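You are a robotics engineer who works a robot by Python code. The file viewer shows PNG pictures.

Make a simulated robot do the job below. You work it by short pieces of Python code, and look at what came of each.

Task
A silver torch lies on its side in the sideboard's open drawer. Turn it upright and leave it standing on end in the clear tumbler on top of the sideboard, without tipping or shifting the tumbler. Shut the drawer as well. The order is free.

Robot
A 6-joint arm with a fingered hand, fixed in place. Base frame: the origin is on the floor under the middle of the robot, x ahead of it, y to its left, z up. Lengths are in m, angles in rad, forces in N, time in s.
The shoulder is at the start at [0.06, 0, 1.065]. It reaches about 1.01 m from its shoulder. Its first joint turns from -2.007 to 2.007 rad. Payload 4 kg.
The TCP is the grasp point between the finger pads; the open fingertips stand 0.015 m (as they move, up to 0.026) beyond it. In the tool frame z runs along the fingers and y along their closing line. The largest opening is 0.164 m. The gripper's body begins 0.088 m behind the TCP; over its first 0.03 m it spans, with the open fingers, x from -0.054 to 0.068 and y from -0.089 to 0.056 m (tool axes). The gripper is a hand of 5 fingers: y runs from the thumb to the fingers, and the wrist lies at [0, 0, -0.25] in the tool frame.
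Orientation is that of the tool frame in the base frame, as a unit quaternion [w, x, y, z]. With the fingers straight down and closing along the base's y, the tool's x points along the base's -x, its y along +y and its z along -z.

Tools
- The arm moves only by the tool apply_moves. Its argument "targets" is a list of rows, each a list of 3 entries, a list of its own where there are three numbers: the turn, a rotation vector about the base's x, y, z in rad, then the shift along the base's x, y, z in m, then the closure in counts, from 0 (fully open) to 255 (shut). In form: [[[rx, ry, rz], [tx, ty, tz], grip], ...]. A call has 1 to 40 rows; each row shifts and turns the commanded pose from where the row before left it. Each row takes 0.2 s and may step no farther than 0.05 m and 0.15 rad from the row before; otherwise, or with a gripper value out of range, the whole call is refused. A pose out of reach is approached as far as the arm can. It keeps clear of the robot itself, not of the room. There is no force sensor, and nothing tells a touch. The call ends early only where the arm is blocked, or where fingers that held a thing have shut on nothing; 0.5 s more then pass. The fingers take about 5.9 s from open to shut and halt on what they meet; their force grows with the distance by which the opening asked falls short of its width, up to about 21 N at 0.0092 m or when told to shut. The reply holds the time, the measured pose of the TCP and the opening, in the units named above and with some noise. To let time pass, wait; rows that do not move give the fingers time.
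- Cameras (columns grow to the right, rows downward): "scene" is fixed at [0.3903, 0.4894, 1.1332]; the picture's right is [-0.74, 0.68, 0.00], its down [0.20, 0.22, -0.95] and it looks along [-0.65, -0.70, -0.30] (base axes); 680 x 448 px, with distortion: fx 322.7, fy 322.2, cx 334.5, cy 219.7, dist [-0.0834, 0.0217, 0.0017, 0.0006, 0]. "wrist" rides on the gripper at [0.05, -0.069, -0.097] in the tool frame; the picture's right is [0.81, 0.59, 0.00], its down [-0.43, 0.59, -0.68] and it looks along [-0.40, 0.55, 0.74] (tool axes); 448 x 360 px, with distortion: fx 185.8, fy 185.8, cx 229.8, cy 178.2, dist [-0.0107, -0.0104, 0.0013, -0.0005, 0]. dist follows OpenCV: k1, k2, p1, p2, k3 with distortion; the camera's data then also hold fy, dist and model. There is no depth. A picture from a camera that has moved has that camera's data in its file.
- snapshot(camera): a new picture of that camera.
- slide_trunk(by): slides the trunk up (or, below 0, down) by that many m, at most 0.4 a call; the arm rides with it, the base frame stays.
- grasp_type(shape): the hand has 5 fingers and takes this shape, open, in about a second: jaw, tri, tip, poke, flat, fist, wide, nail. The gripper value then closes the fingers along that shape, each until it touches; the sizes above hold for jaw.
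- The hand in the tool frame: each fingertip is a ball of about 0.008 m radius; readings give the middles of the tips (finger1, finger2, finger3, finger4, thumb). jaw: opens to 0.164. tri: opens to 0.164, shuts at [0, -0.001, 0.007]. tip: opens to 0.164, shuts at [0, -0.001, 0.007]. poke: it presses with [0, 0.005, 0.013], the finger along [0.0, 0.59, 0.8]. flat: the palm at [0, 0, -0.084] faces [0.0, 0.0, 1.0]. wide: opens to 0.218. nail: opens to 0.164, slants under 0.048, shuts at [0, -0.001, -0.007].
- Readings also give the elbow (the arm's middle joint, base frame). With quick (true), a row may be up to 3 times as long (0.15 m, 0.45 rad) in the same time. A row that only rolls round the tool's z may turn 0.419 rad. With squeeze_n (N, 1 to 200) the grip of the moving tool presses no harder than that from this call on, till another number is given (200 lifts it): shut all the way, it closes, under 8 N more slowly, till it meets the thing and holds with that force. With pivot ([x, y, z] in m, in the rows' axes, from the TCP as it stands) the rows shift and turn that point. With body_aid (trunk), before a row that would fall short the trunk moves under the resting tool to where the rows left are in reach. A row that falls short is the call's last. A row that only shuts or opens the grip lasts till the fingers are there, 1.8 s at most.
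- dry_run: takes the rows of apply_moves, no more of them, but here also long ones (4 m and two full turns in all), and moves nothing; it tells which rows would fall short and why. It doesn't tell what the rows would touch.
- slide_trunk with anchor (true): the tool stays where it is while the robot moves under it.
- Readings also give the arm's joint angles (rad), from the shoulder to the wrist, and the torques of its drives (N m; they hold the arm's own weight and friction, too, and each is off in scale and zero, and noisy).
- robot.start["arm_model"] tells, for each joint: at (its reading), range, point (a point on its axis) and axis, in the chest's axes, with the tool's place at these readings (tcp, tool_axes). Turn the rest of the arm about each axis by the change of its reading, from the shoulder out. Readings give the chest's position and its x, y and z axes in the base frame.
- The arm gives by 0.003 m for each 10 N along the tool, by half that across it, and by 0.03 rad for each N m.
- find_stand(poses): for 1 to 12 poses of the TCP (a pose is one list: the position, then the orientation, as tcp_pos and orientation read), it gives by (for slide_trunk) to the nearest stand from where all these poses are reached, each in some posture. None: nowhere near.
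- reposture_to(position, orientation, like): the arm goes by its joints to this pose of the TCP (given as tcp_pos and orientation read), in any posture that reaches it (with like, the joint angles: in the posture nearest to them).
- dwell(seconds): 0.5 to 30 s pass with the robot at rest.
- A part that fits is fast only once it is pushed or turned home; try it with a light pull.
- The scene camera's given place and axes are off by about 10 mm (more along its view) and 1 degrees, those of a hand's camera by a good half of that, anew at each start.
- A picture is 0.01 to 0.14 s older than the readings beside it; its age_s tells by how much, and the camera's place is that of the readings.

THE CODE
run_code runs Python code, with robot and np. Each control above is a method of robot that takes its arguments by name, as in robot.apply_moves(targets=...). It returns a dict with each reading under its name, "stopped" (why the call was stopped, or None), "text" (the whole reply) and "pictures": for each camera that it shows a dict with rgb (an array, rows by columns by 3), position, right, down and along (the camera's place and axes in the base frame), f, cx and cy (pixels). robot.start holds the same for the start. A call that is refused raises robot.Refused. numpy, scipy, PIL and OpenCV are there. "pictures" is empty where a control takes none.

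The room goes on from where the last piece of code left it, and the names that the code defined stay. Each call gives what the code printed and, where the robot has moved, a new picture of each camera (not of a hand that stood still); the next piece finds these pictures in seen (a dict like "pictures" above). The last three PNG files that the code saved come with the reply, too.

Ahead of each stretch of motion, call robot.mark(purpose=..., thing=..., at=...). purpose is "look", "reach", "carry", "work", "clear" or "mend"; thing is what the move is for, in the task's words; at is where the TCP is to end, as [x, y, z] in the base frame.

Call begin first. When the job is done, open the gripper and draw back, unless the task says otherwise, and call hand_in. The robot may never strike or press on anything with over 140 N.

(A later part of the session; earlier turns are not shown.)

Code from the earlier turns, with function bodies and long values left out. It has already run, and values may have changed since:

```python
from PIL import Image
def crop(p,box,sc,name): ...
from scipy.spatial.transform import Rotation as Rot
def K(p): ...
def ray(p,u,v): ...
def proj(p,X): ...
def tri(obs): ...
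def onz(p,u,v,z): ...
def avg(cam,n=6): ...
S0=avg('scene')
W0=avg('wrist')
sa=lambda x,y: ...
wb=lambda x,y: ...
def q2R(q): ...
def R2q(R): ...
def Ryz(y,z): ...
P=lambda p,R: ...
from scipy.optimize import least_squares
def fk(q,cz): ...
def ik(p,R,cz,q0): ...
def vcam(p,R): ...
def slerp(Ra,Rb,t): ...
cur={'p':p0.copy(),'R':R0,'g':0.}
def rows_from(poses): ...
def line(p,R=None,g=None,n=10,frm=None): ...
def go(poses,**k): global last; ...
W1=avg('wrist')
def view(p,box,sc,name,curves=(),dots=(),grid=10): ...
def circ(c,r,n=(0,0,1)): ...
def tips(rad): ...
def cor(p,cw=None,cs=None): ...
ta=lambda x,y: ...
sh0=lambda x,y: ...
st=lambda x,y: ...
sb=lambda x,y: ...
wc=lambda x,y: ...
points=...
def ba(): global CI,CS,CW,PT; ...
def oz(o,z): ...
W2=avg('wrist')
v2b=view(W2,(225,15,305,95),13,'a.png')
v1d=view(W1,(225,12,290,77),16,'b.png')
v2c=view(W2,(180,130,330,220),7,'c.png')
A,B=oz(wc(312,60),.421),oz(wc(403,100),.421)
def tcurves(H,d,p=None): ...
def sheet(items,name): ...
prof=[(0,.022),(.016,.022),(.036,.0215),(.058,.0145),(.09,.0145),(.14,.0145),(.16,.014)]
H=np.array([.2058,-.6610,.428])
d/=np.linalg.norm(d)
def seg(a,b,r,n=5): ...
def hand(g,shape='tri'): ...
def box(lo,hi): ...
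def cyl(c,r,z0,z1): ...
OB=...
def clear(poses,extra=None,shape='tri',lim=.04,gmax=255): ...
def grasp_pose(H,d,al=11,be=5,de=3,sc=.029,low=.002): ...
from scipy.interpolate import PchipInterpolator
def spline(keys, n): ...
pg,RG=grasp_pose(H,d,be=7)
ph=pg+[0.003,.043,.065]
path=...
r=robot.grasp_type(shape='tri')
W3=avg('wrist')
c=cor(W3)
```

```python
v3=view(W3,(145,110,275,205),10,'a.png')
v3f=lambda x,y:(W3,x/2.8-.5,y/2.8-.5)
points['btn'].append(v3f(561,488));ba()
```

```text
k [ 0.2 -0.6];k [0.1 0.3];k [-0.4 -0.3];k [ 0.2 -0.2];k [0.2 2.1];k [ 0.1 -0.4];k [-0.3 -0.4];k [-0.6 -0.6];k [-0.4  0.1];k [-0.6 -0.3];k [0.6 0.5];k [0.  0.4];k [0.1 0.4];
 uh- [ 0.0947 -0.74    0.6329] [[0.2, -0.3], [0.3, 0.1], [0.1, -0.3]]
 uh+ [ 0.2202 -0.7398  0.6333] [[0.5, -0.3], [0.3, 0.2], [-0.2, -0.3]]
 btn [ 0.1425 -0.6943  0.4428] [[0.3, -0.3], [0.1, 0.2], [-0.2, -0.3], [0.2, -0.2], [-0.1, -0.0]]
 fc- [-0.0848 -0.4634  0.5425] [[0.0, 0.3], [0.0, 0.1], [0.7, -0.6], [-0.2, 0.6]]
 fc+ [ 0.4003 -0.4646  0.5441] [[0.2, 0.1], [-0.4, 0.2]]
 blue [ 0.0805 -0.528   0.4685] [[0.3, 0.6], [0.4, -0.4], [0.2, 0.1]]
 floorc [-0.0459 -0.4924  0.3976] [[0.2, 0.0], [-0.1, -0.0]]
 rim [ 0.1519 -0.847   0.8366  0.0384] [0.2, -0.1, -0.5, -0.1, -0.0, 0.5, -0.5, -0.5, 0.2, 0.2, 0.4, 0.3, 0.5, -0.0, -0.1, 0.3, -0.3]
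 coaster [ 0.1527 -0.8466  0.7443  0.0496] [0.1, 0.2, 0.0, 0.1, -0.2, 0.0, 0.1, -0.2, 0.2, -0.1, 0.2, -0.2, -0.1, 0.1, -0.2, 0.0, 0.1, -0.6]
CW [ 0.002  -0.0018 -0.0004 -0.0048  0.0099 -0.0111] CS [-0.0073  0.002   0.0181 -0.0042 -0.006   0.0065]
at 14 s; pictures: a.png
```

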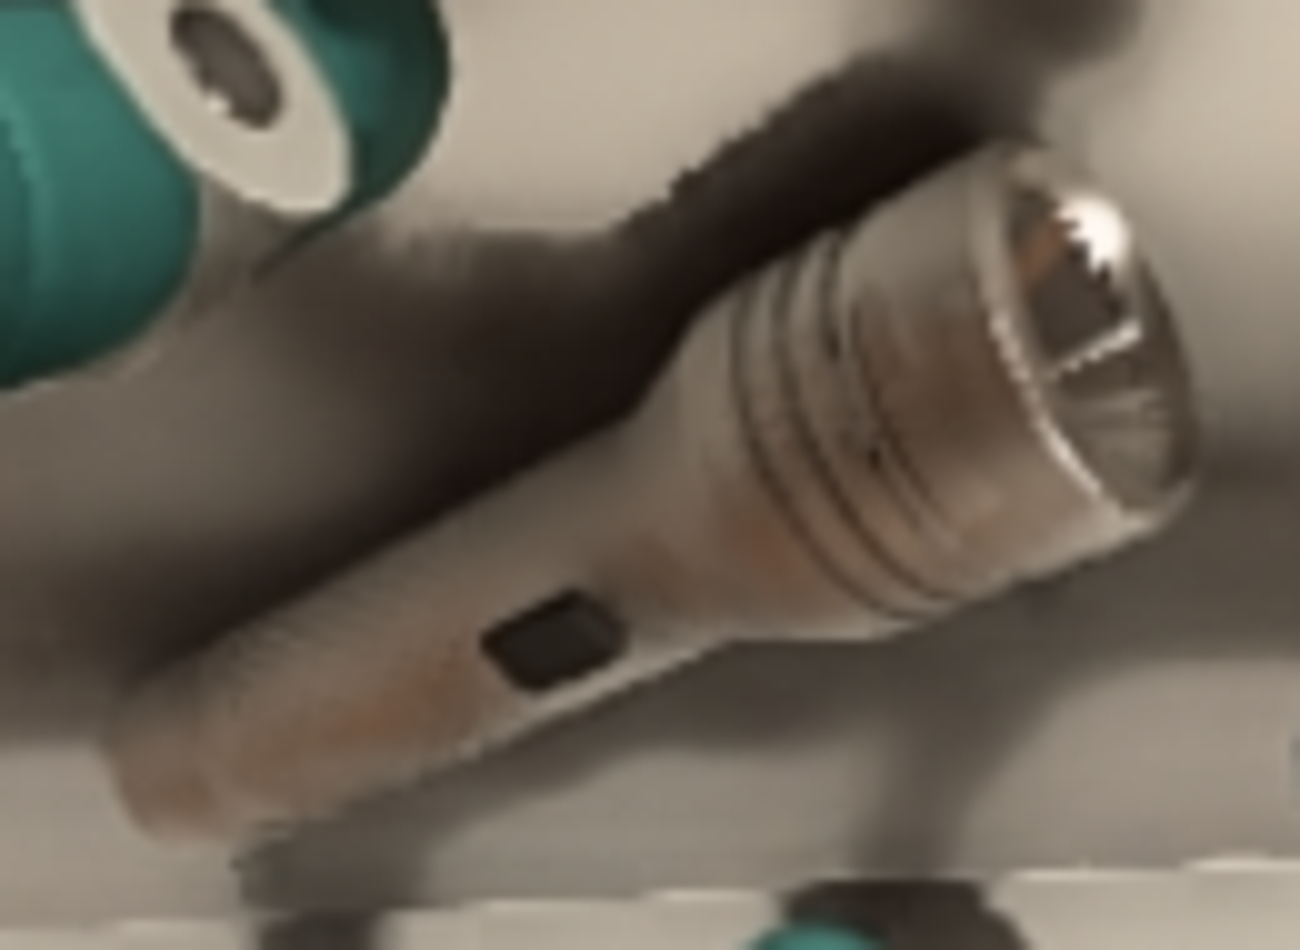

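```python
def cray(o): return ray(cor(o[0]),o[1],o[2])
def axdist(rv,H,d):
    o,v=rv;n=np.cross(v,d);n/=np.linalg.norm(n);A=np.c_[d,-v,n];t=np.linalg.solve(A,o-H);return abs(t[2]),t[0]
def ringd(o,H,d,s_,r):
    uv=proj(cor(o[0]),circ(H+d*s_,r,d));a=uv[:-1];e=np.diff(uv,axis=0);w=np.array(o[1:])-a
    t=np.clip((w*e).sum(1)/(e*e).sum(1),0,1);dd=np.linalg.norm(w-t[:,None]*e,axis=1);j=dd.argmin()
    return dd[j]*np.sign(e[j,0]*w[j,1]-e[j,1]*w[j,0])
body=[v3(*a) for a in[(600,430),(500,482),(400,538),(300,592),(230,632),(700,650),(600,697),(500,745),(400,782)]]+[v2b(*a) for a in[(560,482),(660,580),(440,660),(560,765),(700,892)]]+[wc(*a) for a in[(287,170),(270,330),(388,200),(360,350)]]
head=[v3(*a) for a in[(880,200),(960,158),(1050,570),(1120,542)]]+[v2b(*a) for a in[(320,175),(355,208)]]
lens=[v3(*a) for a in[(1010,138),(970,190),(985,300),(1035,425),(1100,515),(1170,510),(1197,430),(1180,330),(1135,235)]]+[v2b(*a) for a in[(265,143),(190,225),(135,310),(105,385)]]
tail=[v3(*a) for a in[(103,740),(125,805),(170,842)]]+[wc(*a) for a in[(330,66),(385,90)]]+[v1d(*a) for a in[(895,875),(850,925)]]
rb=[cray(o) for o in body];rh=[cray(o) for o in head]
def dirv(a,e): return np.array([np.cos(a)*np.cos(e),np.sin(a)*np.cos(e),np.sin(e)])
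def f(x):
    Hh=x[:3];dd=dirv(*x[3:5]);pxs=lambda rv:186/np.linalg.norm(rv[0]-Hh)
    return np.r_[[(axdist(v,Hh,dd)[0]-x[5])*pxs(v) for v in rb],[(axdist(v,Hh,dd)[0]-x[6])*pxs(v) for v in rh],[ringd(o,Hh,dd,0,x[6]) for o in lens],[ringd(o,Hh,dd,x[7],x[5]-.001) for o in tail]]
ft=least_squares(f,np.r_[H,np.arctan2(d[1],d[0]),-.06,.0145,.022,.16],x_scale=.01,loss='soft_l1');print(ft.x,ft.fun.round(1))
H=ft.x[:3];d=dirv(*ft.x[3:5]);RB,RH,LT=ft.x[5:];print(d,'tail',H+d*LT)
print([np.round(axdist(cray(v3(*a)),H,d),4) for a in[(700,310),(632,415),(880,637),(725,640),(840,228)]])
b=PT['btn']-H;print('btn',b@d,np.linalg.norm(b-d*(b@d)))
prof=[(0,RH),(.016,RH),(.036,RH-.001),(.056,RB),(.09,RB),(.14,RB),(LT,RB-.001)]
sheet([(W2,(225,15,305,95),8),(W3,(145,100,275,230),5),(W0,(110,0,175,65),10),(S0,(145,285,200,340),12)],'a.png')
```

```text
[ 0.2076 -0.6606  0.4351 -2.6054 -0.0855  0.0147  0.0211  0.1605] [-0.1  0.1 -0.   0.  -0.2 -0.4  0.1  0.7  0.  -0.  -0.2 -0.2 -0.2  0.
  0.2 -0.1 -0.  -0.3  0.4  0.  -0.1 -0.1  0.4  0.4  0.3  0.1  0.3 -0.3
 -1.2  1.1  0.4 -0.2 -0.3 -0.  -0.3 -0.6 -0.1 -0.6  0.   0.3  0.3  0.1
 -0.2  0. ]
[-0.8565 -0.509  -0.0854] tail [ 0.0701 -0.7423  0.4214]
[array([0.0208, 0.0404]), array([0.0143, 0.0564]), array([0.0208, 0.0377]), array([0.0143, 0.0587]), array([0.021, 0.02 ])]
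btn 0.07230047701710776 0.014559558736262196
at 14 s; pictures: a.png
```

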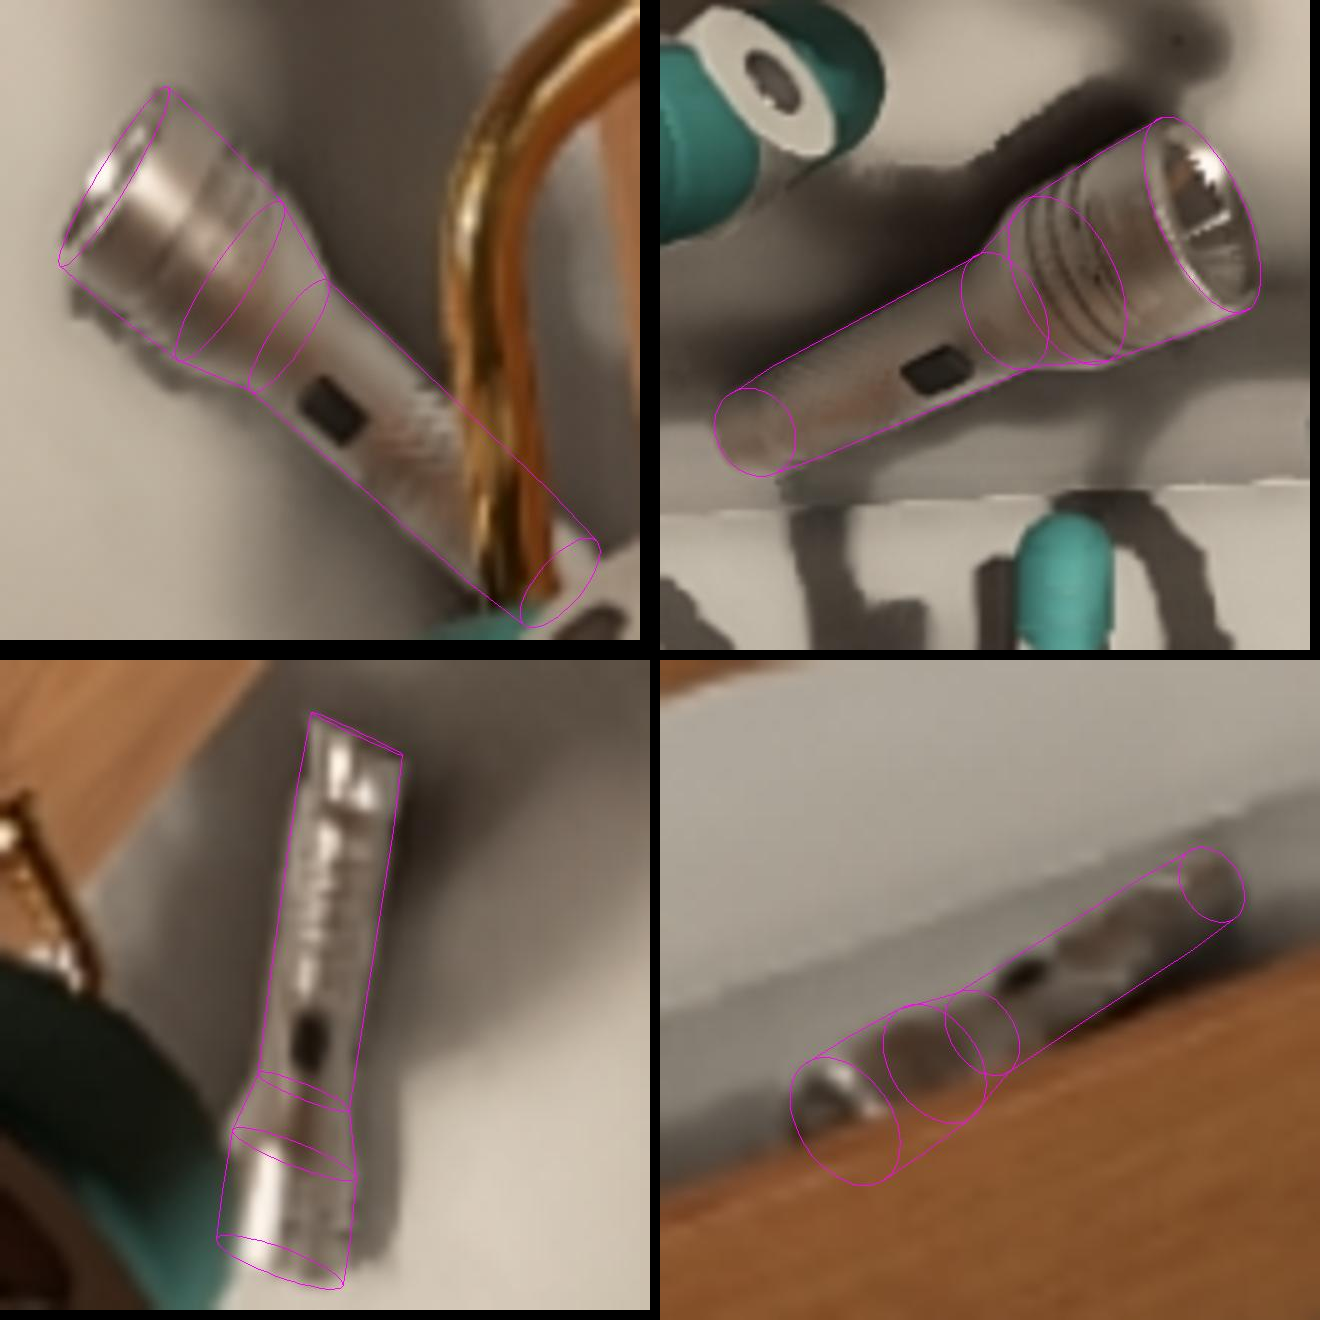

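```python
prof=[(0,RH),(.016,RH),(.039,RH-.0003),(.0575,RB),(.09,RB),(.14,RB),(LT,RB-.001)]
H=np.array([.2073,-.661,.433]);d=dirv(ft.x[3],-.068)
OB['floor']=box([-.05,-.82,.38],[.37,-.49,.409])
pg,RG=grasp_pose(H,d,al=11,be=6.5,de=2,sc=.030,low=.0035)
print(pg)
path=spline([(.5,pg+[.002,.007,.036],RG,130),(1,pg-[0,0,.001],RG,135)],9)
clear(path)
r4=go(path)
W4=avg('wrist',4);S4=avg('scene',2)
c=cor(W4);view(c,(100,70,340,280),5,'a.png',curves=tcurves(H,d,c))
view(S4,(100,210,230,350),7,'b.png')
```

```text
[ 0.1817 -0.6757  0.4344]
[(('f5', 'floor'), (0.0031, 8)), (('f3', 'face'), (0.008, 3)), (('palm', 'uh'), (0.0083, 3)), (('f1', 'floor'), (0.0095, 8)), (('f2', 'floor'), (0.0097, 8)), (('f3', 'floor'), (0.0162, 8)), (('palm', 'face'), (0.0239, 7)), (('f3', 'uh'), (0.0286, 1)), (('cam', 'front'), (0.0294, 0)), (('f4', 'floor'), (0.0363, 8))]
t: 16.1
tcp_pos: [0.1832, -0.674, 0.4349]
orientation: [0.072, 0.967, 0.239, -0.045]
opening: 0.0768
shape: tri
fingertips: [[0.1122, -0.0357, -0.0097], [0.0271, 0.0376, 0.0071], [-0.028, 0.0382, 0.0066], [-0.113, -0.0364, -0.0109], [0.0002, -0.0468, 0.0065]]
joint angles: [1.36, 1.213, 0.0, 1.18, -0.15, 0.606, -0.157]
joint torques: [-0.15, -26.53, -1.02, -8.83, -0.35, -0.11, 0.09]
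elbow: [0.1314, -0.3353, 0.9495]
joints allow a turn about the tool's z of: [3.142, -2.793]
trunk travel left (down, up): [-0.393, 0.597]
chest position: [-0.0002, -0.0011, 0.8653]
chest axes: [[1.0, 0.0, -0.0002], [0.0, 1.0, 0.0019], [0.0002, -0.0019, 1.0]]
stopped None err [0.0015 0.0017 0.0015] [-0.0021  0.0024 -0.0021]
at 16 s; pictures: scene, wrist, a.png, b.png
```

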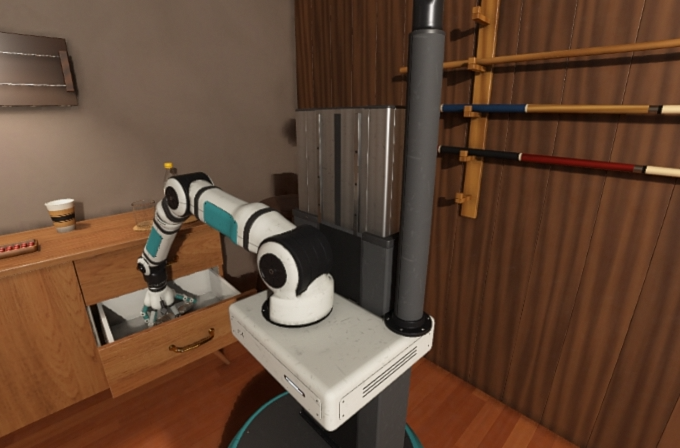

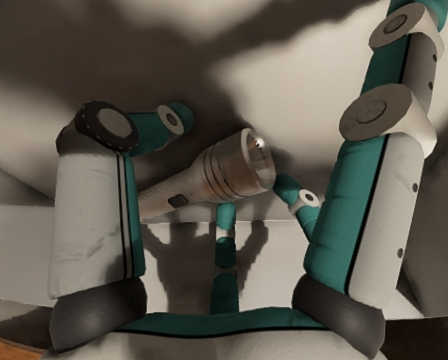

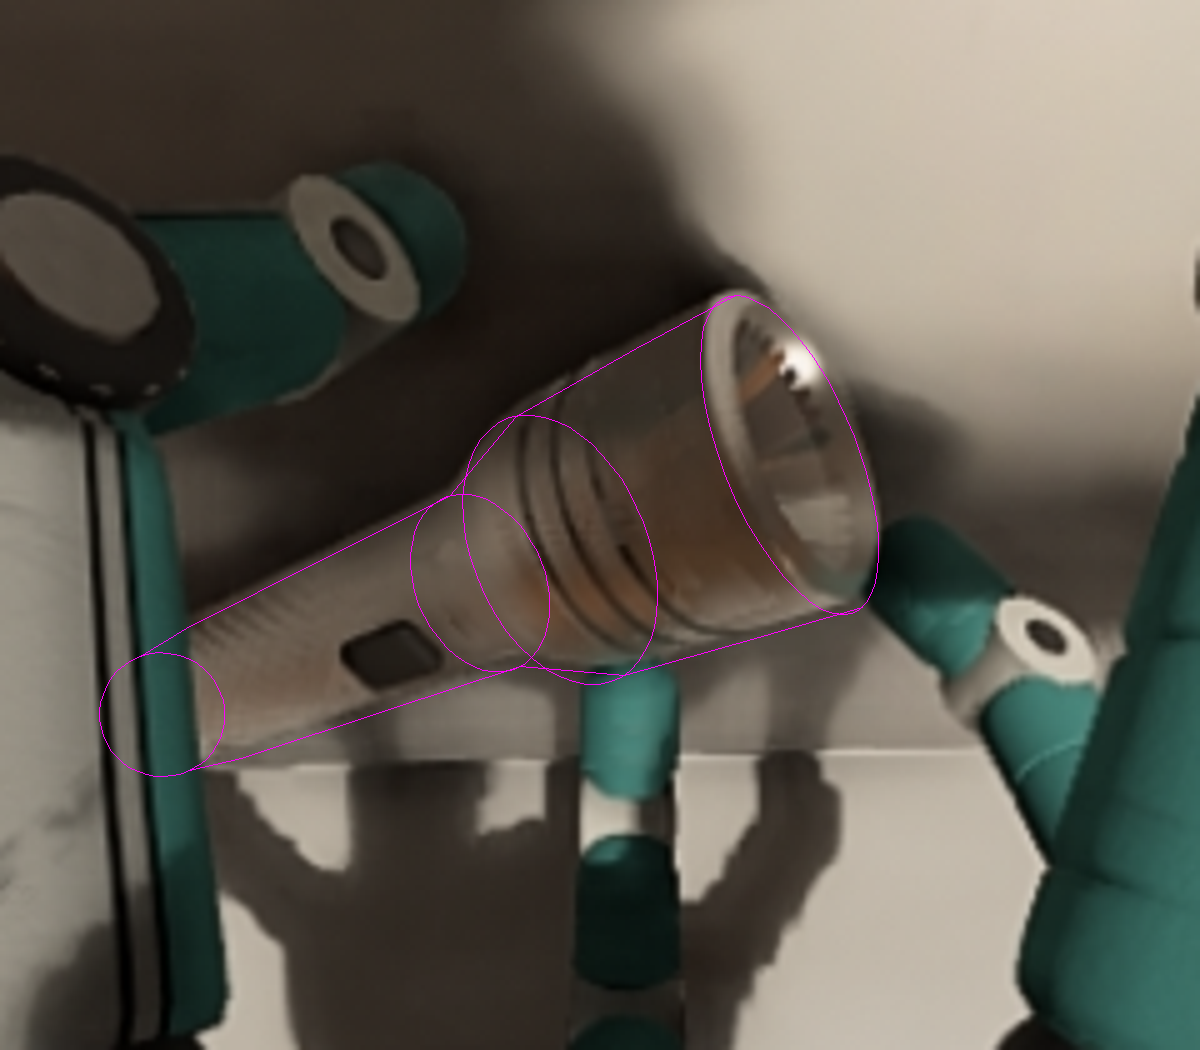

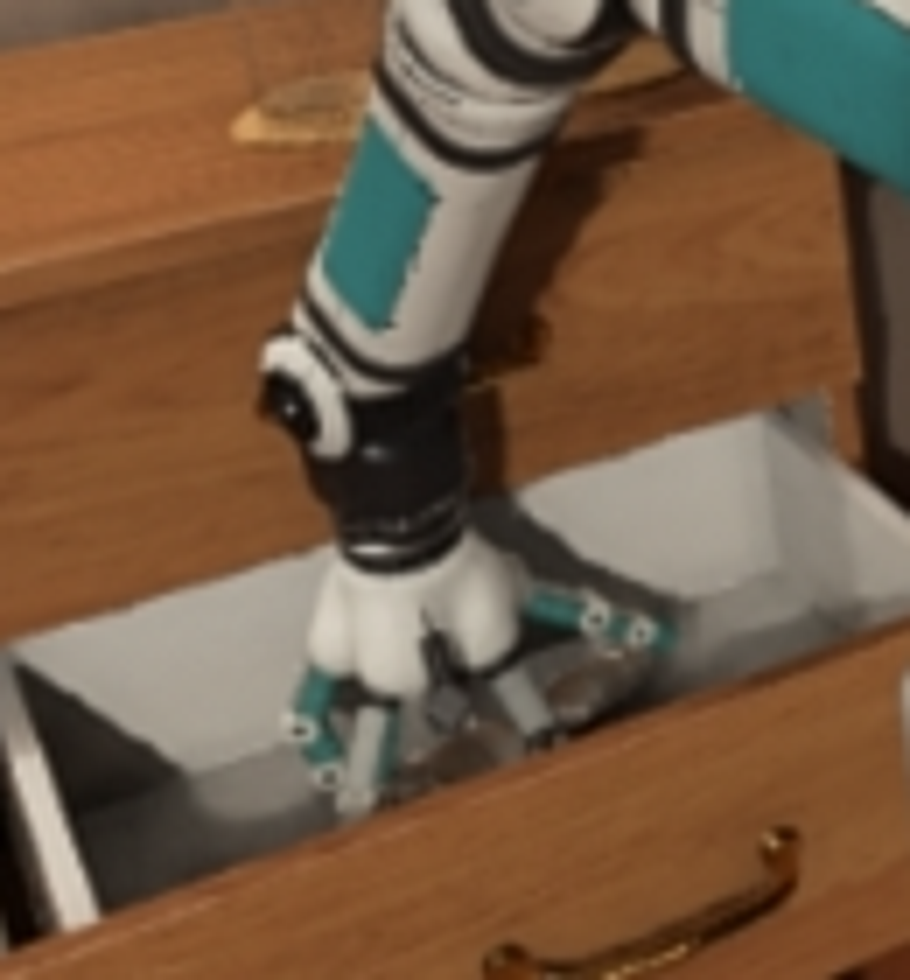

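```python
Rm4=q2R(r4['orientation']);print(Rm4.inv().apply(H-r4['tcp_pos']),Rm4.inv().apply(d))
pc=cur['p']+[-.0005,-.0025,0]
r5=go([(pc,RG,143),(pc,RG,255),(pc,RG,255)])
W5=avg('wrist',4)
c=cor(W5);view(c,(100,70,340,280),5,'a.png',curves=tcurves(H,d,c))
```

```text
[ 0.0274 -0.0003 -0.0015] [-0.9803  0.0359  0.1941]
t: 19.4
tcp_pos: [0.1812, -0.6778, 0.4342]
orientation: [0.072, 0.967, 0.239, -0.044]
opening: 0.0448
shape: tri
fingertips: [[0.0972, -0.0316, 0.0015], [0.0172, 0.0248, 0.0061], [-0.0164, 0.0225, 0.0056], [-0.0889, -0.0285, 0.0047], [-0.0003, -0.0282, 0.0048]]
joint angles: [1.361, 1.222, 0.0, 1.162, -0.147, 0.614, -0.162]
joint torques: [0.18, -27.32, -0.98, -10.49, -0.34, -0.11, -0.01]
elbow: [0.1325, -0.337, 0.9486]
joints allow a turn about the tool's z of: [3.142, -2.793]
trunk travel left (down, up): [-0.393, 0.597]
chest position: [-0.0002, -0.0012, 0.8653]
chest axes: [[1.0, 0.0, -0.0002], [0.0, 1.0, 0.002], [0.0002, -0.002, 1.0]]
stopped None err [-0.      0.0004  0.0008] [-0.0016  0.0005 -0.0019]
at 19 s; pictures: scene, wrist, a.png
```

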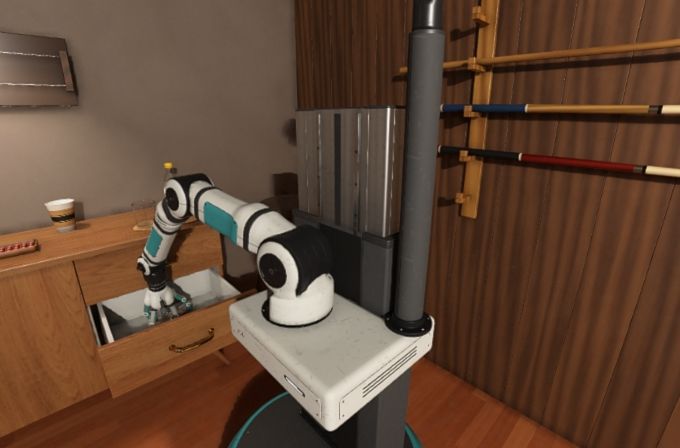

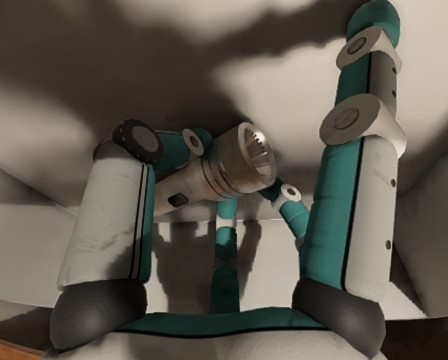

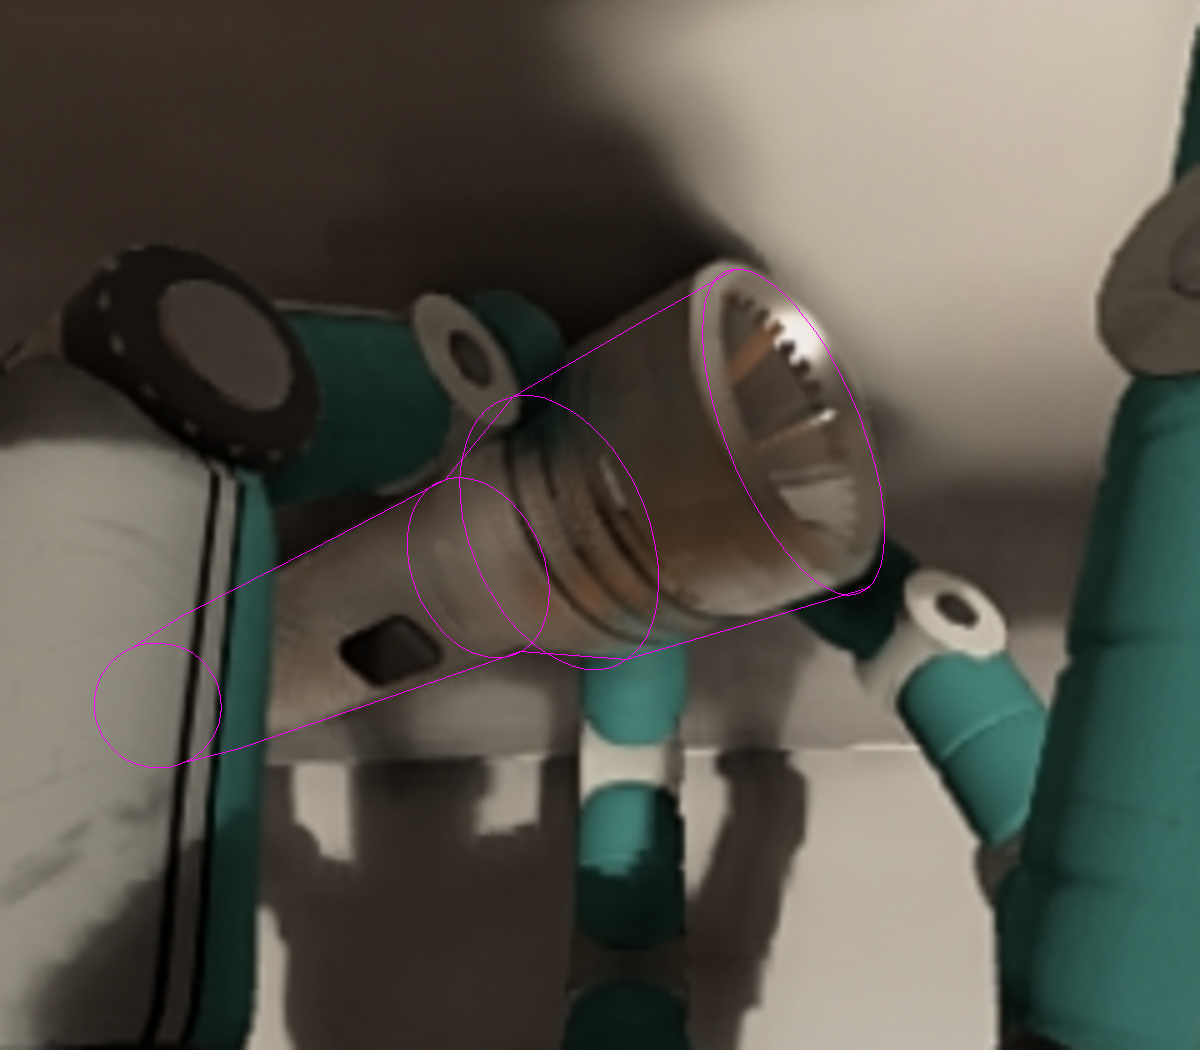

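```python
r=robot.dwell(seconds=1.0);print(r['text'])
```

```text
t: 20.4
tcp_pos: [0.1813, -0.6782, 0.4344]
orientation: [0.072, 0.967, 0.239, -0.044]
opening: 0.0438
shape: tri
fingertips: [[0.0918, -0.0299, 0.004], [0.018, 0.0247, 0.0062], [-0.017, 0.0207, 0.0055], [-0.0889, -0.0285, 0.0047], [0.0, -0.0268, 0.0061]]
joint angles: [1.361, 1.223, 0.0, 1.161, -0.145, 0.616, -0.164]
joint torques: [0.08, -28.08, -1.25, -9.94, -0.45, -0.1, 0.1]
elbow: [0.1325, -0.337, 0.9486]
trunk travel left (down, up): [-0.393, 0.597]
chest position: [-0.0002, -0.0012, 0.8653]
chest axes: [[1.0, 0.0, -0.0002], [0.0, 1.0, 0.002], [0.0002, -0.002, 1.0]]
at 20 s; pictures: scene, wrist
```

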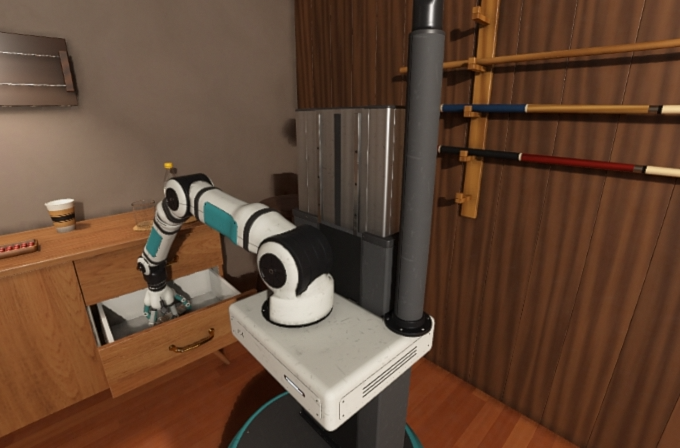

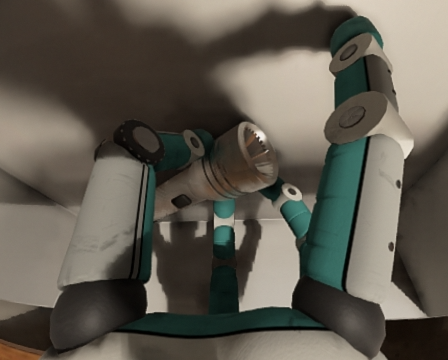

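```python
r6=go([(pc,RG,203),(pc,RG,203),(pc,RG,203),(pc,RG,203)])
W6=avg('wrist',4)
c=cor(W6);view(c,(100,70,340,280),5,'a.png',curves=tcurves(H,d,c))
```

```text
t: 21.5
tcp_pos: [0.1813, -0.6782, 0.4344]
orientation: [0.072, 0.967, 0.239, -0.044]
opening: 0.0438
shape: tri
fingertips: [[0.09, -0.0292, 0.0053], [0.0174, 0.0238, 0.0057], [-0.016, 0.0207, 0.0052], [-0.0889, -0.0285, 0.0047], [0.0, -0.0268, 0.0061]]
joint angles: [1.361, 1.223, 0.0, 1.161, -0.145, 0.616, -0.164]
joint torques: [-0.07, -27.61, -0.97, -9.97, -0.29, -0.1, 0.04]
elbow: [0.1325, -0.337, 0.9486]
joints allow a turn about the tool's z of: [3.142, -2.793]
trunk travel left (down, up): [-0.393, 0.597]
chest position: [-0.0002, -0.0012, 0.8653]
chest axes: [[1.0, 0.0, -0.0002], [0.0, 1.0, 0.002], [0.0002, -0.002, 1.0]]
stopped None err [0.0001 0.     0.001 ] [-0.0016  0.0005 -0.0019]
at 22 s; pictures: scene, wrist, a.png
```

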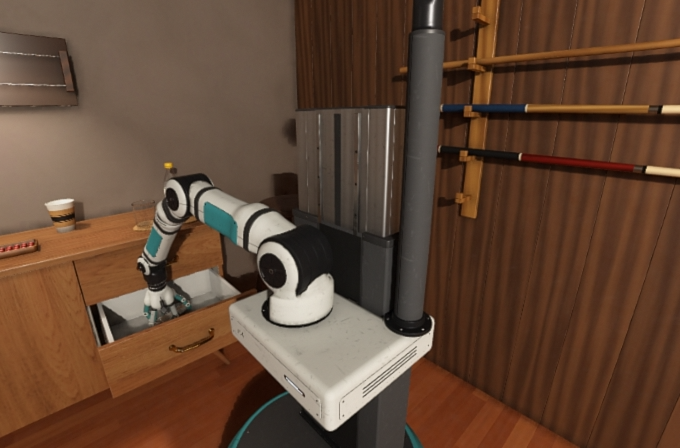

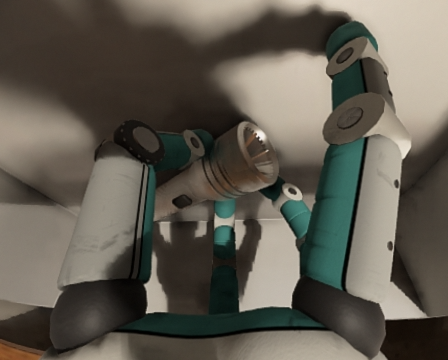

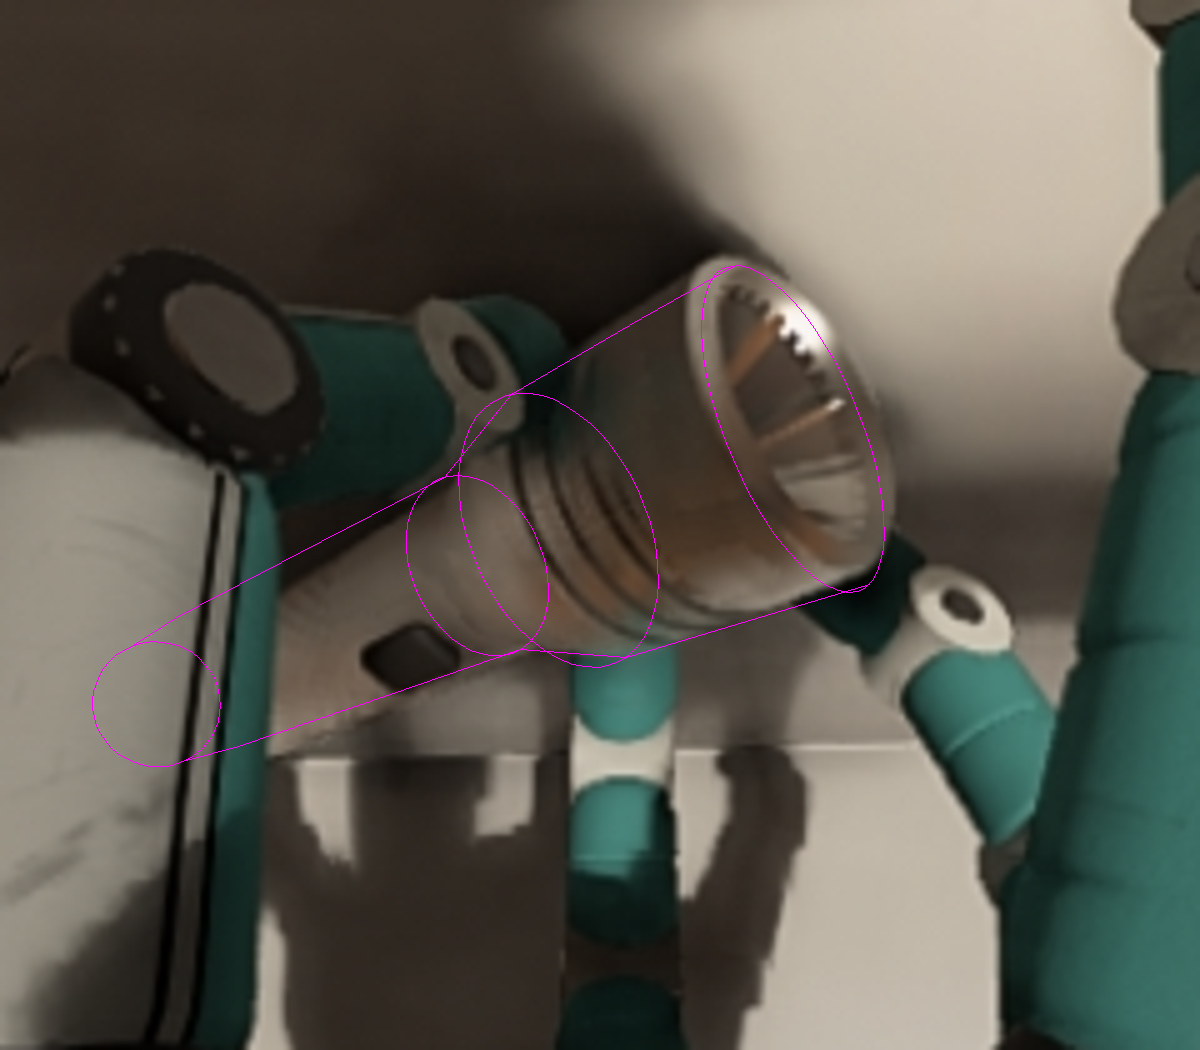

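```python
v6=view(W6,(145,110,290,230),9,'a.png')
```

```text
at 22 s; pictures: a.png
```

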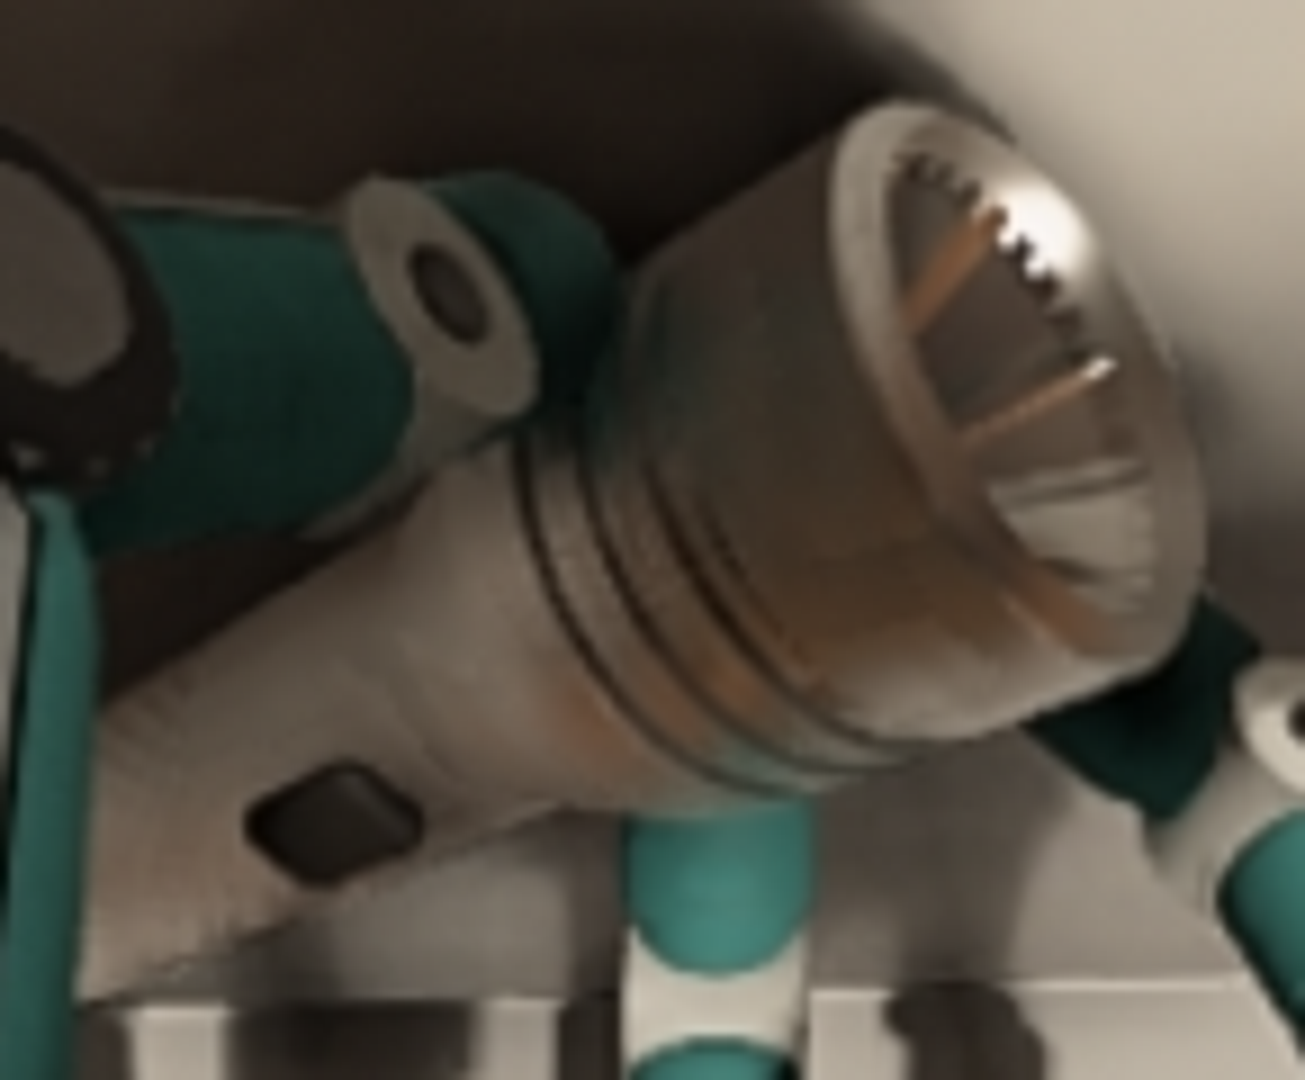

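```python
def fit_t(H0,d0,body=(),head=(),lens=(),tail=(),rings=()):
    rb=[cray(o) for o in body];rh=[cray(o) for o in head]
    a=np.cross(d0,[.3,.2,.9]);a/=np.linalg.norm(a);b=np.cross(d0,a)
    def un(x):
        dd=d0+a*x[3]+b*x[4];return H0+x[:3],dd/np.linalg.norm(dd)
    def f(x):
        Hh,dd=un(x)
        return np.r_[[(axdist(v,Hh,dd)[0]-RB)*o[0]['f']/np.linalg.norm(v[0]-Hh-dd*.08) for v,o in zip(rb,body)],[(axdist(v,Hh,dd)[0]-RH)*o[0]['f']/np.linalg.norm(v[0]-Hh) for v,o in zip(rh,head)],[ringd(o,Hh,dd,0.0005,RH) for o in lens],[ringd(o,Hh,dd,LT,RB-.001) for o in tail]]
    r=least_squares(f,np.zeros(5),x_scale=.01,loss='soft_l1');print('res',r.fun.round(1))
    return un(r.x)
def intool(r,H,d):
    R=q2R(r['orientation']);Ht=R.inv().apply(H-r['tcp_pos']);dt=R.inv().apply(d);print('tool',Ht,dt)
    for t in r['fingertips']:
        v=np.array(t)-Ht;print('  s %.4f dist %.4f'%(v@dt,np.linalg.norm(v-dt*(v@dt))),v-dt*(v@dt))
    return Ht,dt
H6,d6=fit_t(H,d,[v6(*a) for a in[(120,692),(200,645),(300,577),(130,992),(240,940),(480,838)]],[v6(*a) for a in[(680,232),(800,155),(1000,727),(1100,690)]],
 [v6(*a) for a in[(900,100),(845,135),(830,210),(850,330),(905,460),(970,560),(1160,662),(1200,590),(1203,480),(1170,360),(1100,240),(990,130)]])
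print(H6,d6,H6+d6*LT);Ht,dt=intool(r6,H6,d6)
```

```text
res [ 0.3 -0.   0.4  0.7 -0.1 -0.4  0.2 -0.2  0.2  0.2  0.7 -0.1 -0.2 -0.
  0.1  0.1  0.3  0.6 -0.3 -0.8 -0.3  0.4]
[ 0.2077 -0.6589  0.4318] [-0.8097 -0.5814 -0.0799] [ 0.0778 -0.7522  0.419 ]
tool [ 0.0324 -0.0048 -0.0019] [-0.9697  0.1198  0.2131]
  s -0.0572 dist 0.0262 [ 0.0021 -0.0176  0.0194]
  s 0.0196 dist 0.0268 [0.004  0.0262 0.0034]
  s 0.0515 dist 0.0198 [ 0.0015  0.0193 -0.0039]
  s 0.1162 dist 0.0427 [-0.0086 -0.0376 -0.0182]
  s 0.0305 dist 0.0259 [-0.0028 -0.0257  0.0015]
at 22 s; pictures: none, as the robot has not moved
```

```python
def hand(g,shape='tri'):
    out={}
    for i,az in enumerate(np.radians([-18,54,126,198,270])):
        e=np.array([np.cos(az),np.sin(az),0]);z=np.array([0,0,1.]);rad=.09-.082*g/255
        if shape=='tri' and i in(0,3): ch=[(.045,-.09),(.082,-.055),(.106,-.028),(.119,-.012)] if g<180 else [(.045,-.09),(.073,-.047),(.089,-.014),(.0935,.005)]
        else: ch=[(.045,-.09),(np.interp(rad,[.008,.055,.09],[.05,.072,.075]),-.046),(np.interp(rad,[.008,.055,.09],[.025,.065,.087]),-.011),(rad,.007)]
        out['f%d'%(i+1)]=np.array(sum([seg(e*a[0]+z*a[1],e*b[0]+z*b[1],r) for a,b,r in zip(ch,ch[1:],(.012,.01,.009))],[]))
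    th=np.linspace(0,2*np.pi,12,endpoint=False)
    out['palm']=np.array([[.043*np.cos(t),.043*np.sin(t),-.1,.015] for t in th]+[[0,0,-.125,.045]]+seg([0,0,-.15],[0,0,-.22],.036)+[[0,0,-.25,.052]])
    out['cam']=np.array([[.056,-.077,-.108,.024]])
    return out
def upright(dt,psi):
    zp=np.array([0,0,1.]);zp-=dt*(zp@dt);zp/=np.linalg.norm(zp);h=dirv(np.radians(psi),0);dn=np.array([0,0,-1.])
    return Rot.from_matrix(np.c_[dn,h,np.cross(dn,h)]@np.c_[dt,zp,np.cross(dt,zp)].T)
for psi in(-100,-115,-126,-135):
    RU=upright(dt,psi)
    print(psi,np.linalg.norm((RU*RG.inv()).as_rotvec()).round(2),[ik([.16,-.848,z],RU,.865,np.array([1.2,.8,0,1.4,1.,-1.,.5])) for z in(.885,1.0)])
tor=np.array([np.r_[Ht+dt*a,np.interp(a,*zip(*prof))] for a in np.linspace(.01,LT-.005,14)])
RU=upright(dt,-124)
p_a=pc+[0,.02,.04]
pathA=spline([(.5,pc+[0,.004,.018],RG,206),(1,p_a,RG,206)],7)
sv=dict(cur);cur.update(p=p_a,g=206)
pathB=spline([(.18,np.array([.187,-.597,.54]),RG,206),(.36,np.array([.19,-.565,.66]),slerp(RG,RU,.06),206),(.6,np.array([.19,-.585,.85]),slerp(RG,RU,.45),206),(.82,np.array([.18,-.68,.99]),slerp(RG,RU,.85),206),(1,np.array([.168,-.78,1.01]),RU,206)],30)
cur.update(sv)
clear(pathA+pathB,tor,gmax=192)
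print(robot.dry_run(targets=rows_from(pathA+pathB))['text'])
q=np.array(r6['joint angles'])
for a in (pathA+pathB)[::3]:
    q,e=ik(a[0],a[1],.865,q);print(a[0],q.round(2),e)
```

```text
-100 2.51 [(array([ 1.3423,  0.6992,  0.    ,  1.4057,  0.951 , -0.4901,  0.8946]), 0.0), (array([ 1.3425,  0.5859,  0.    ,  1.2913,  1.3976, -0.3994,  0.4021]), 0.0)]
-115 2.69 [(array([ 1.2589,  0.7997,  0.    ,  1.233 ,  1.3815, -0.7433,  0.5741]), 0.0), (array([ 1.2591,  0.701 , -0.    ,  1.1061,  1.6317, -0.7285,  0.2379]), 0.0)]
-126 2.83 [(array([ 1.2142,  0.9196, -0.    ,  1.022 ,  1.5756, -0.951 ,  0.427 ]), 0.0), (array([ 1.2144,  0.8434, -0.    ,  0.8672,  1.7373, -0.9708,  0.1459]), 0.0)]
-135 2.95 [(array([ 1.1886,  1.0668,  0.    ,  0.7573,  1.6941, -1.1323,  0.3044]), 0.0), (array([ 1.1888,  1.0497, -0.    ,  0.5041,  1.8117, -1.1815,  0.0138]), 0.0)]
[(('torch', 'floor'), (-0.0014, 0)), (('f1', 'floor'), (-0.0002, 0)), (('f5', 'floor'), (0.0085, 0)), (('palm', 'uh'), (0.0095, 0)), (('f2', 'floor'), (0.0125, 0)), (('f3', 'floor'), (0.0164, 0)), (('f3', 'face'), (0.0195, 3)), (('f4', 'floor'), (0.0209, 0)), (('f1', 'front'), (0.0215, 14)), (('palm', 'face'), (0.0216, 0)), (('cam', 'front'), (0.0251, 9)), (('f3', 'uh'), (0.0346, 9))]
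would fall short: row 28, 29, 30, 31, 32, 33, 34, 35, 36, 37 (row 28: joint 6 at its end (1 is at the shoulder); short by 0.006 m and 0.052 rad; another posture of the arm reaches the last pose; with body_aid the robot looks for a place from which the rows are in reach)
fingertips at the last pose, as now bent (base frame): [[0.17, -0.811, 1.101], [0.142, -0.773, 1.025], [0.153, -0.77, 0.992], [0.209, -0.791, 0.928], [0.188, -0.801, 1.013]]
[ 0.1812 -0.678   0.4367] [ 1.37  1.23  0.    1.15 -0.14  0.62 -0.17] 0.0
[ 0.1812 -0.6727  0.455 ] [ 1.36  1.17  0.    1.21 -0.14  0.62 -0.17] 0.0
[ 0.1812 -0.6582  0.4734] [ 1.36  1.1   0.    1.3  -0.14  0.6  -0.16] 0.0
[ 0.1836 -0.6327  0.4916] [ 1.35  1.    0.    1.44 -0.16  0.56 -0.14] 0.0
[ 0.1863 -0.6041  0.527 ] [ 1.33  0.87  0.    1.58 -0.16  0.55 -0.11] 0.0
[ 0.1888 -0.5783  0.5862] [ 1.32  0.7  -0.    1.72 -0.14  0.56 -0.09] 0.0
[ 0.19   -0.5651  0.6718] [ 1.33  0.48 -0.    1.84 -0.07  0.58 -0.04] 0.0
[ 0.19   -0.5727  0.7721] [ 1.36  0.22 -0.    2.    0.07  0.38  0.25] 0.0
[ 0.1898 -0.5897  0.8676] [ 1.3   0.04 -0.    2.12 -0.99  0.16  1.87] 0.0
[ 0.1846 -0.6393  0.9563] [ 1.19  0.1  -0.    1.98 -1.67  0.52  3.1 ] 0.0
[ 0.1784 -0.694   0.995 ] [ 1.15  0.28 -0.    1.72 -1.62  0.79  3.38] 0.0
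[ 0.1727 -0.742   1.0069] [ 1.15  0.45 -0.    1.47 -1.55  0.91  3.46] 0.0
[ 0.168 -0.78   1.01 ] [ 1.17  0.59 -0.    1.26 -1.5   0.96  3.46] 0.0
at 22 s; pictures: scene, wrist
```

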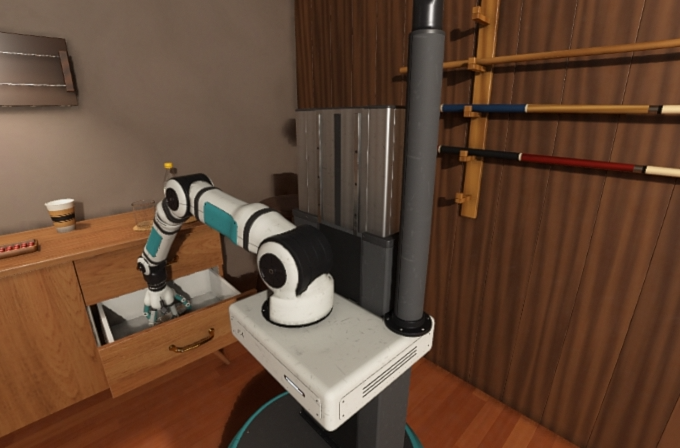

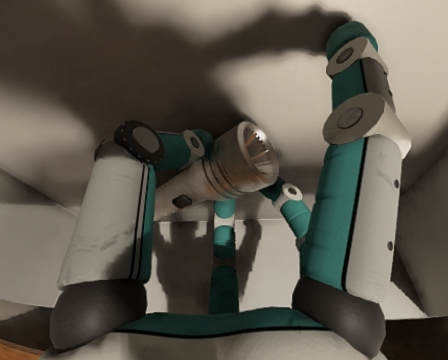

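```python
print('bottle',oz(st(655,322),.741),'cup',oz(sa(265,355),.741))
b=oz(st(655,322),.741);OB['bottle']=cyl(b[:2],.04,.74,.95)
for psi in(-35,-45,-55):
    RU=upright(dt,psi)
    print(psi,np.linalg.norm((RU*RG.inv()).as_rotvec()).round(2),[ik([.156,-.84,z],RU,.865,np.array([1.6,.8,0,1.4,1.8,.6,-.2])) for z in(.885,1.0)])
RU=upright(dt,-45)
def mkB(RU): return spline([(.18,np.array([.187,-.597,.54]),RG,206),(.36,np.array([.19,-.57,.66]),slerp(RG,RU,.06),206),(.6,np.array([.185,-.60,.84]),slerp(RG,RU,.55),206),(.82,np.array([.165,-.69,.985]),slerp(RG,RU,.92),206),(1,np.array([.155,-.775,1.01]),RU,206)],30)
sv=dict(cur);cur.update(p=p_a,g=206);pathB=mkB(RU);cur.update(sv)
clear(pathB,tor,gmax=192)
print(robot.dry_run(targets=rows_from(pathA+pathB))['text'])
q=np.array(r6['joint angles'])
for a in (pathA+pathB)[::3]:
    q,e=ik(a[0],a[1],.865,q);print(a[0],q.round(2),e)
```

```text
bottle [ 0.0069 -0.9986  0.741 ] cup [ 0.4029 -1.0639  0.741 ]
-35 1.8 [(array([ 1.7195,  0.973 , -0.    ,  0.9275,  1.5018,  1.069 , -0.1373]), 0.0), (array([1.7197, 0.9108, 0.    , 0.7514, 1.3764, 1.1006, 0.1298]), 0.0)]
-45 1.9 [(array([ 1.6865,  0.842 ,  0.    ,  1.1597,  1.6485,  0.8763, -0.2601]), 0.0), (array([ 1.6866,  0.7503, -0.    ,  1.0253,  1.4599,  0.8802,  0.0341]), 0.0)]
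-55 1.99 [(array([ 1.6409,  0.7493,  0.    ,  1.3205,  1.8494,  0.6943, -0.4035]), 0.0), (array([ 1.6411,  0.643 ,  0.    ,  1.2008,  1.5696,  0.6627, -0.0457]), 0.0)]
[(('palm', 'uh'), (0.0218, 0)), (('f1', 'front'), (0.0224, 7)), (('cam', 'front'), (0.0247, 2)), (('f3', 'face'), (0.0296, 0)), (('f3', 'uh'), (0.0351, 2)), (('torch', 'floor'), (0.0397, 0))]
every row is in reach
fingertips at the last pose, as now bent (base frame): [[0.186, -0.78, 1.101], [0.144, -0.8, 1.025], [0.143, -0.789, 0.992], [0.174, -0.738, 0.928], [0.179, -0.761, 1.013]]
[ 0.1812 -0.678   0.4367] [ 1.37  1.23  0.    1.15 -0.14  0.62 -0.17] 0.0
[ 0.1812 -0.6727  0.455 ] [ 1.36  1.17  0.    1.21 -0.14  0.62 -0.17] 0.0
[ 0.1812 -0.6582  0.4734] [ 1.36  1.1   0.    1.3  -0.14  0.6  -0.16] 0.0
[ 0.1836 -0.632   0.4916] [ 1.35  1.    0.    1.44 -0.16  0.56 -0.14] 0.0
[ 0.1863 -0.6035  0.527 ] [ 1.33  0.87  0.    1.58 -0.16  0.55 -0.11] 0.0
[ 0.1888 -0.581   0.5865] [ 1.33  0.71  0.    1.7  -0.12  0.59 -0.13] 0.0
[ 0.19   -0.5702  0.6714] [ 1.35  0.53  0.    1.75  0.02  0.69 -0.2 ] 0.0
[ 0.188  -0.5821  0.7655] [ 1.51  0.38 -0.    1.77  0.52  0.79 -0.38] 0.0
[ 0.1838 -0.6056  0.8576] [ 1.64  0.3   0.    1.79  1.01  0.89 -0.43] 0.0
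[ 0.1724 -0.6532  0.9485] [ 1.7   0.29 -0.    1.73  1.35  0.94 -0.32] 0.0
[ 0.1631 -0.7025  0.9911] [ 1.71  0.36 -0.    1.61  1.51  0.92 -0.23] 0.0
[ 0.1579 -0.7435  1.0061] [ 1.7   0.44 -0.    1.48  1.56  0.89 -0.17] 0.0
[ 0.155 -0.775  1.01 ] [ 1.7   0.53 -0.    1.35  1.55  0.89 -0.11] 0.0
at 22 s; pictures: scene, wrist
```

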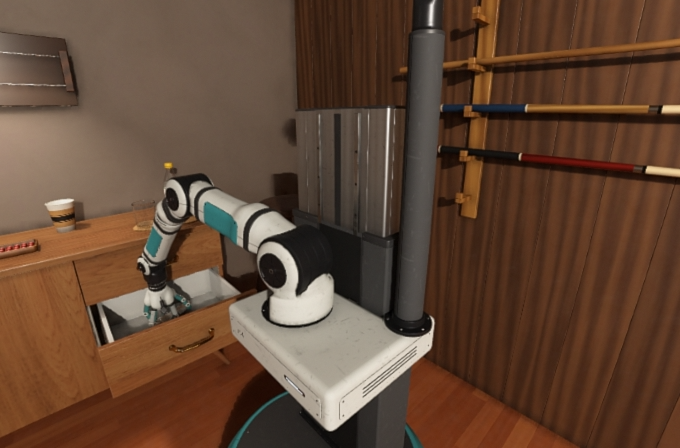

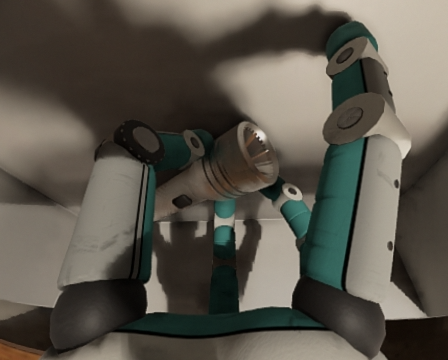

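```python
robot.mark(purpose='carry',thing='silver torch',at=[.155,-.84,.885])
r7=go(pathA)
W7=avg('wrist',3);S7=avg('scene',2)
def world(r):
    R=q2R(r['orientation']);return R.apply(Ht)+r['tcp_pos'],R.apply(dt)
c=cor(W7);v7=view(c,(145,110,290,230),9,'a.png',curves=tcurves(*world(r7),c))
c=cor(S7);view(c,(110,230,220,340),8,'b.png',curves=tcurves(*world(r7),c))
```

```text
t: 23.5
tcp_pos: [0.1818, -0.658, 0.4742]
orientation: [0.072, 0.967, 0.239, -0.044]
opening: 0.0434
shape: tri
fingertips: [[0.0885, -0.0285, 0.0047], [0.0191, 0.0241, 0.0054], [-0.0151, 0.0221, 0.0048], [-0.0889, -0.0285, 0.0047], [-0.0001, -0.0275, 0.0048]]
joint angles: [1.356, 1.087, 0.0, 1.314, -0.15, 0.599, -0.154]
joint torques: [0.31, -26.6, -1.26, -9.79, -0.27, -0.06, 0.06]
elbow: [0.1316, -0.3234, 0.9935]
joints allow a turn about the tool's z of: [3.142, -2.793]
trunk travel left (down, up): [-0.393, 0.597]
chest position: [-0.0002, -0.0012, 0.8653]
chest axes: [[1.0, 0.0, -0.0002], [0.0, 1.0, 0.0019], [0.0002, -0.0019, 1.0]]
stopped None err [0.0006 0.0002 0.0008] [-0.0016  0.0005 -0.0019]
at 23 s; pictures: scene, wrist, a.png, b.png
```

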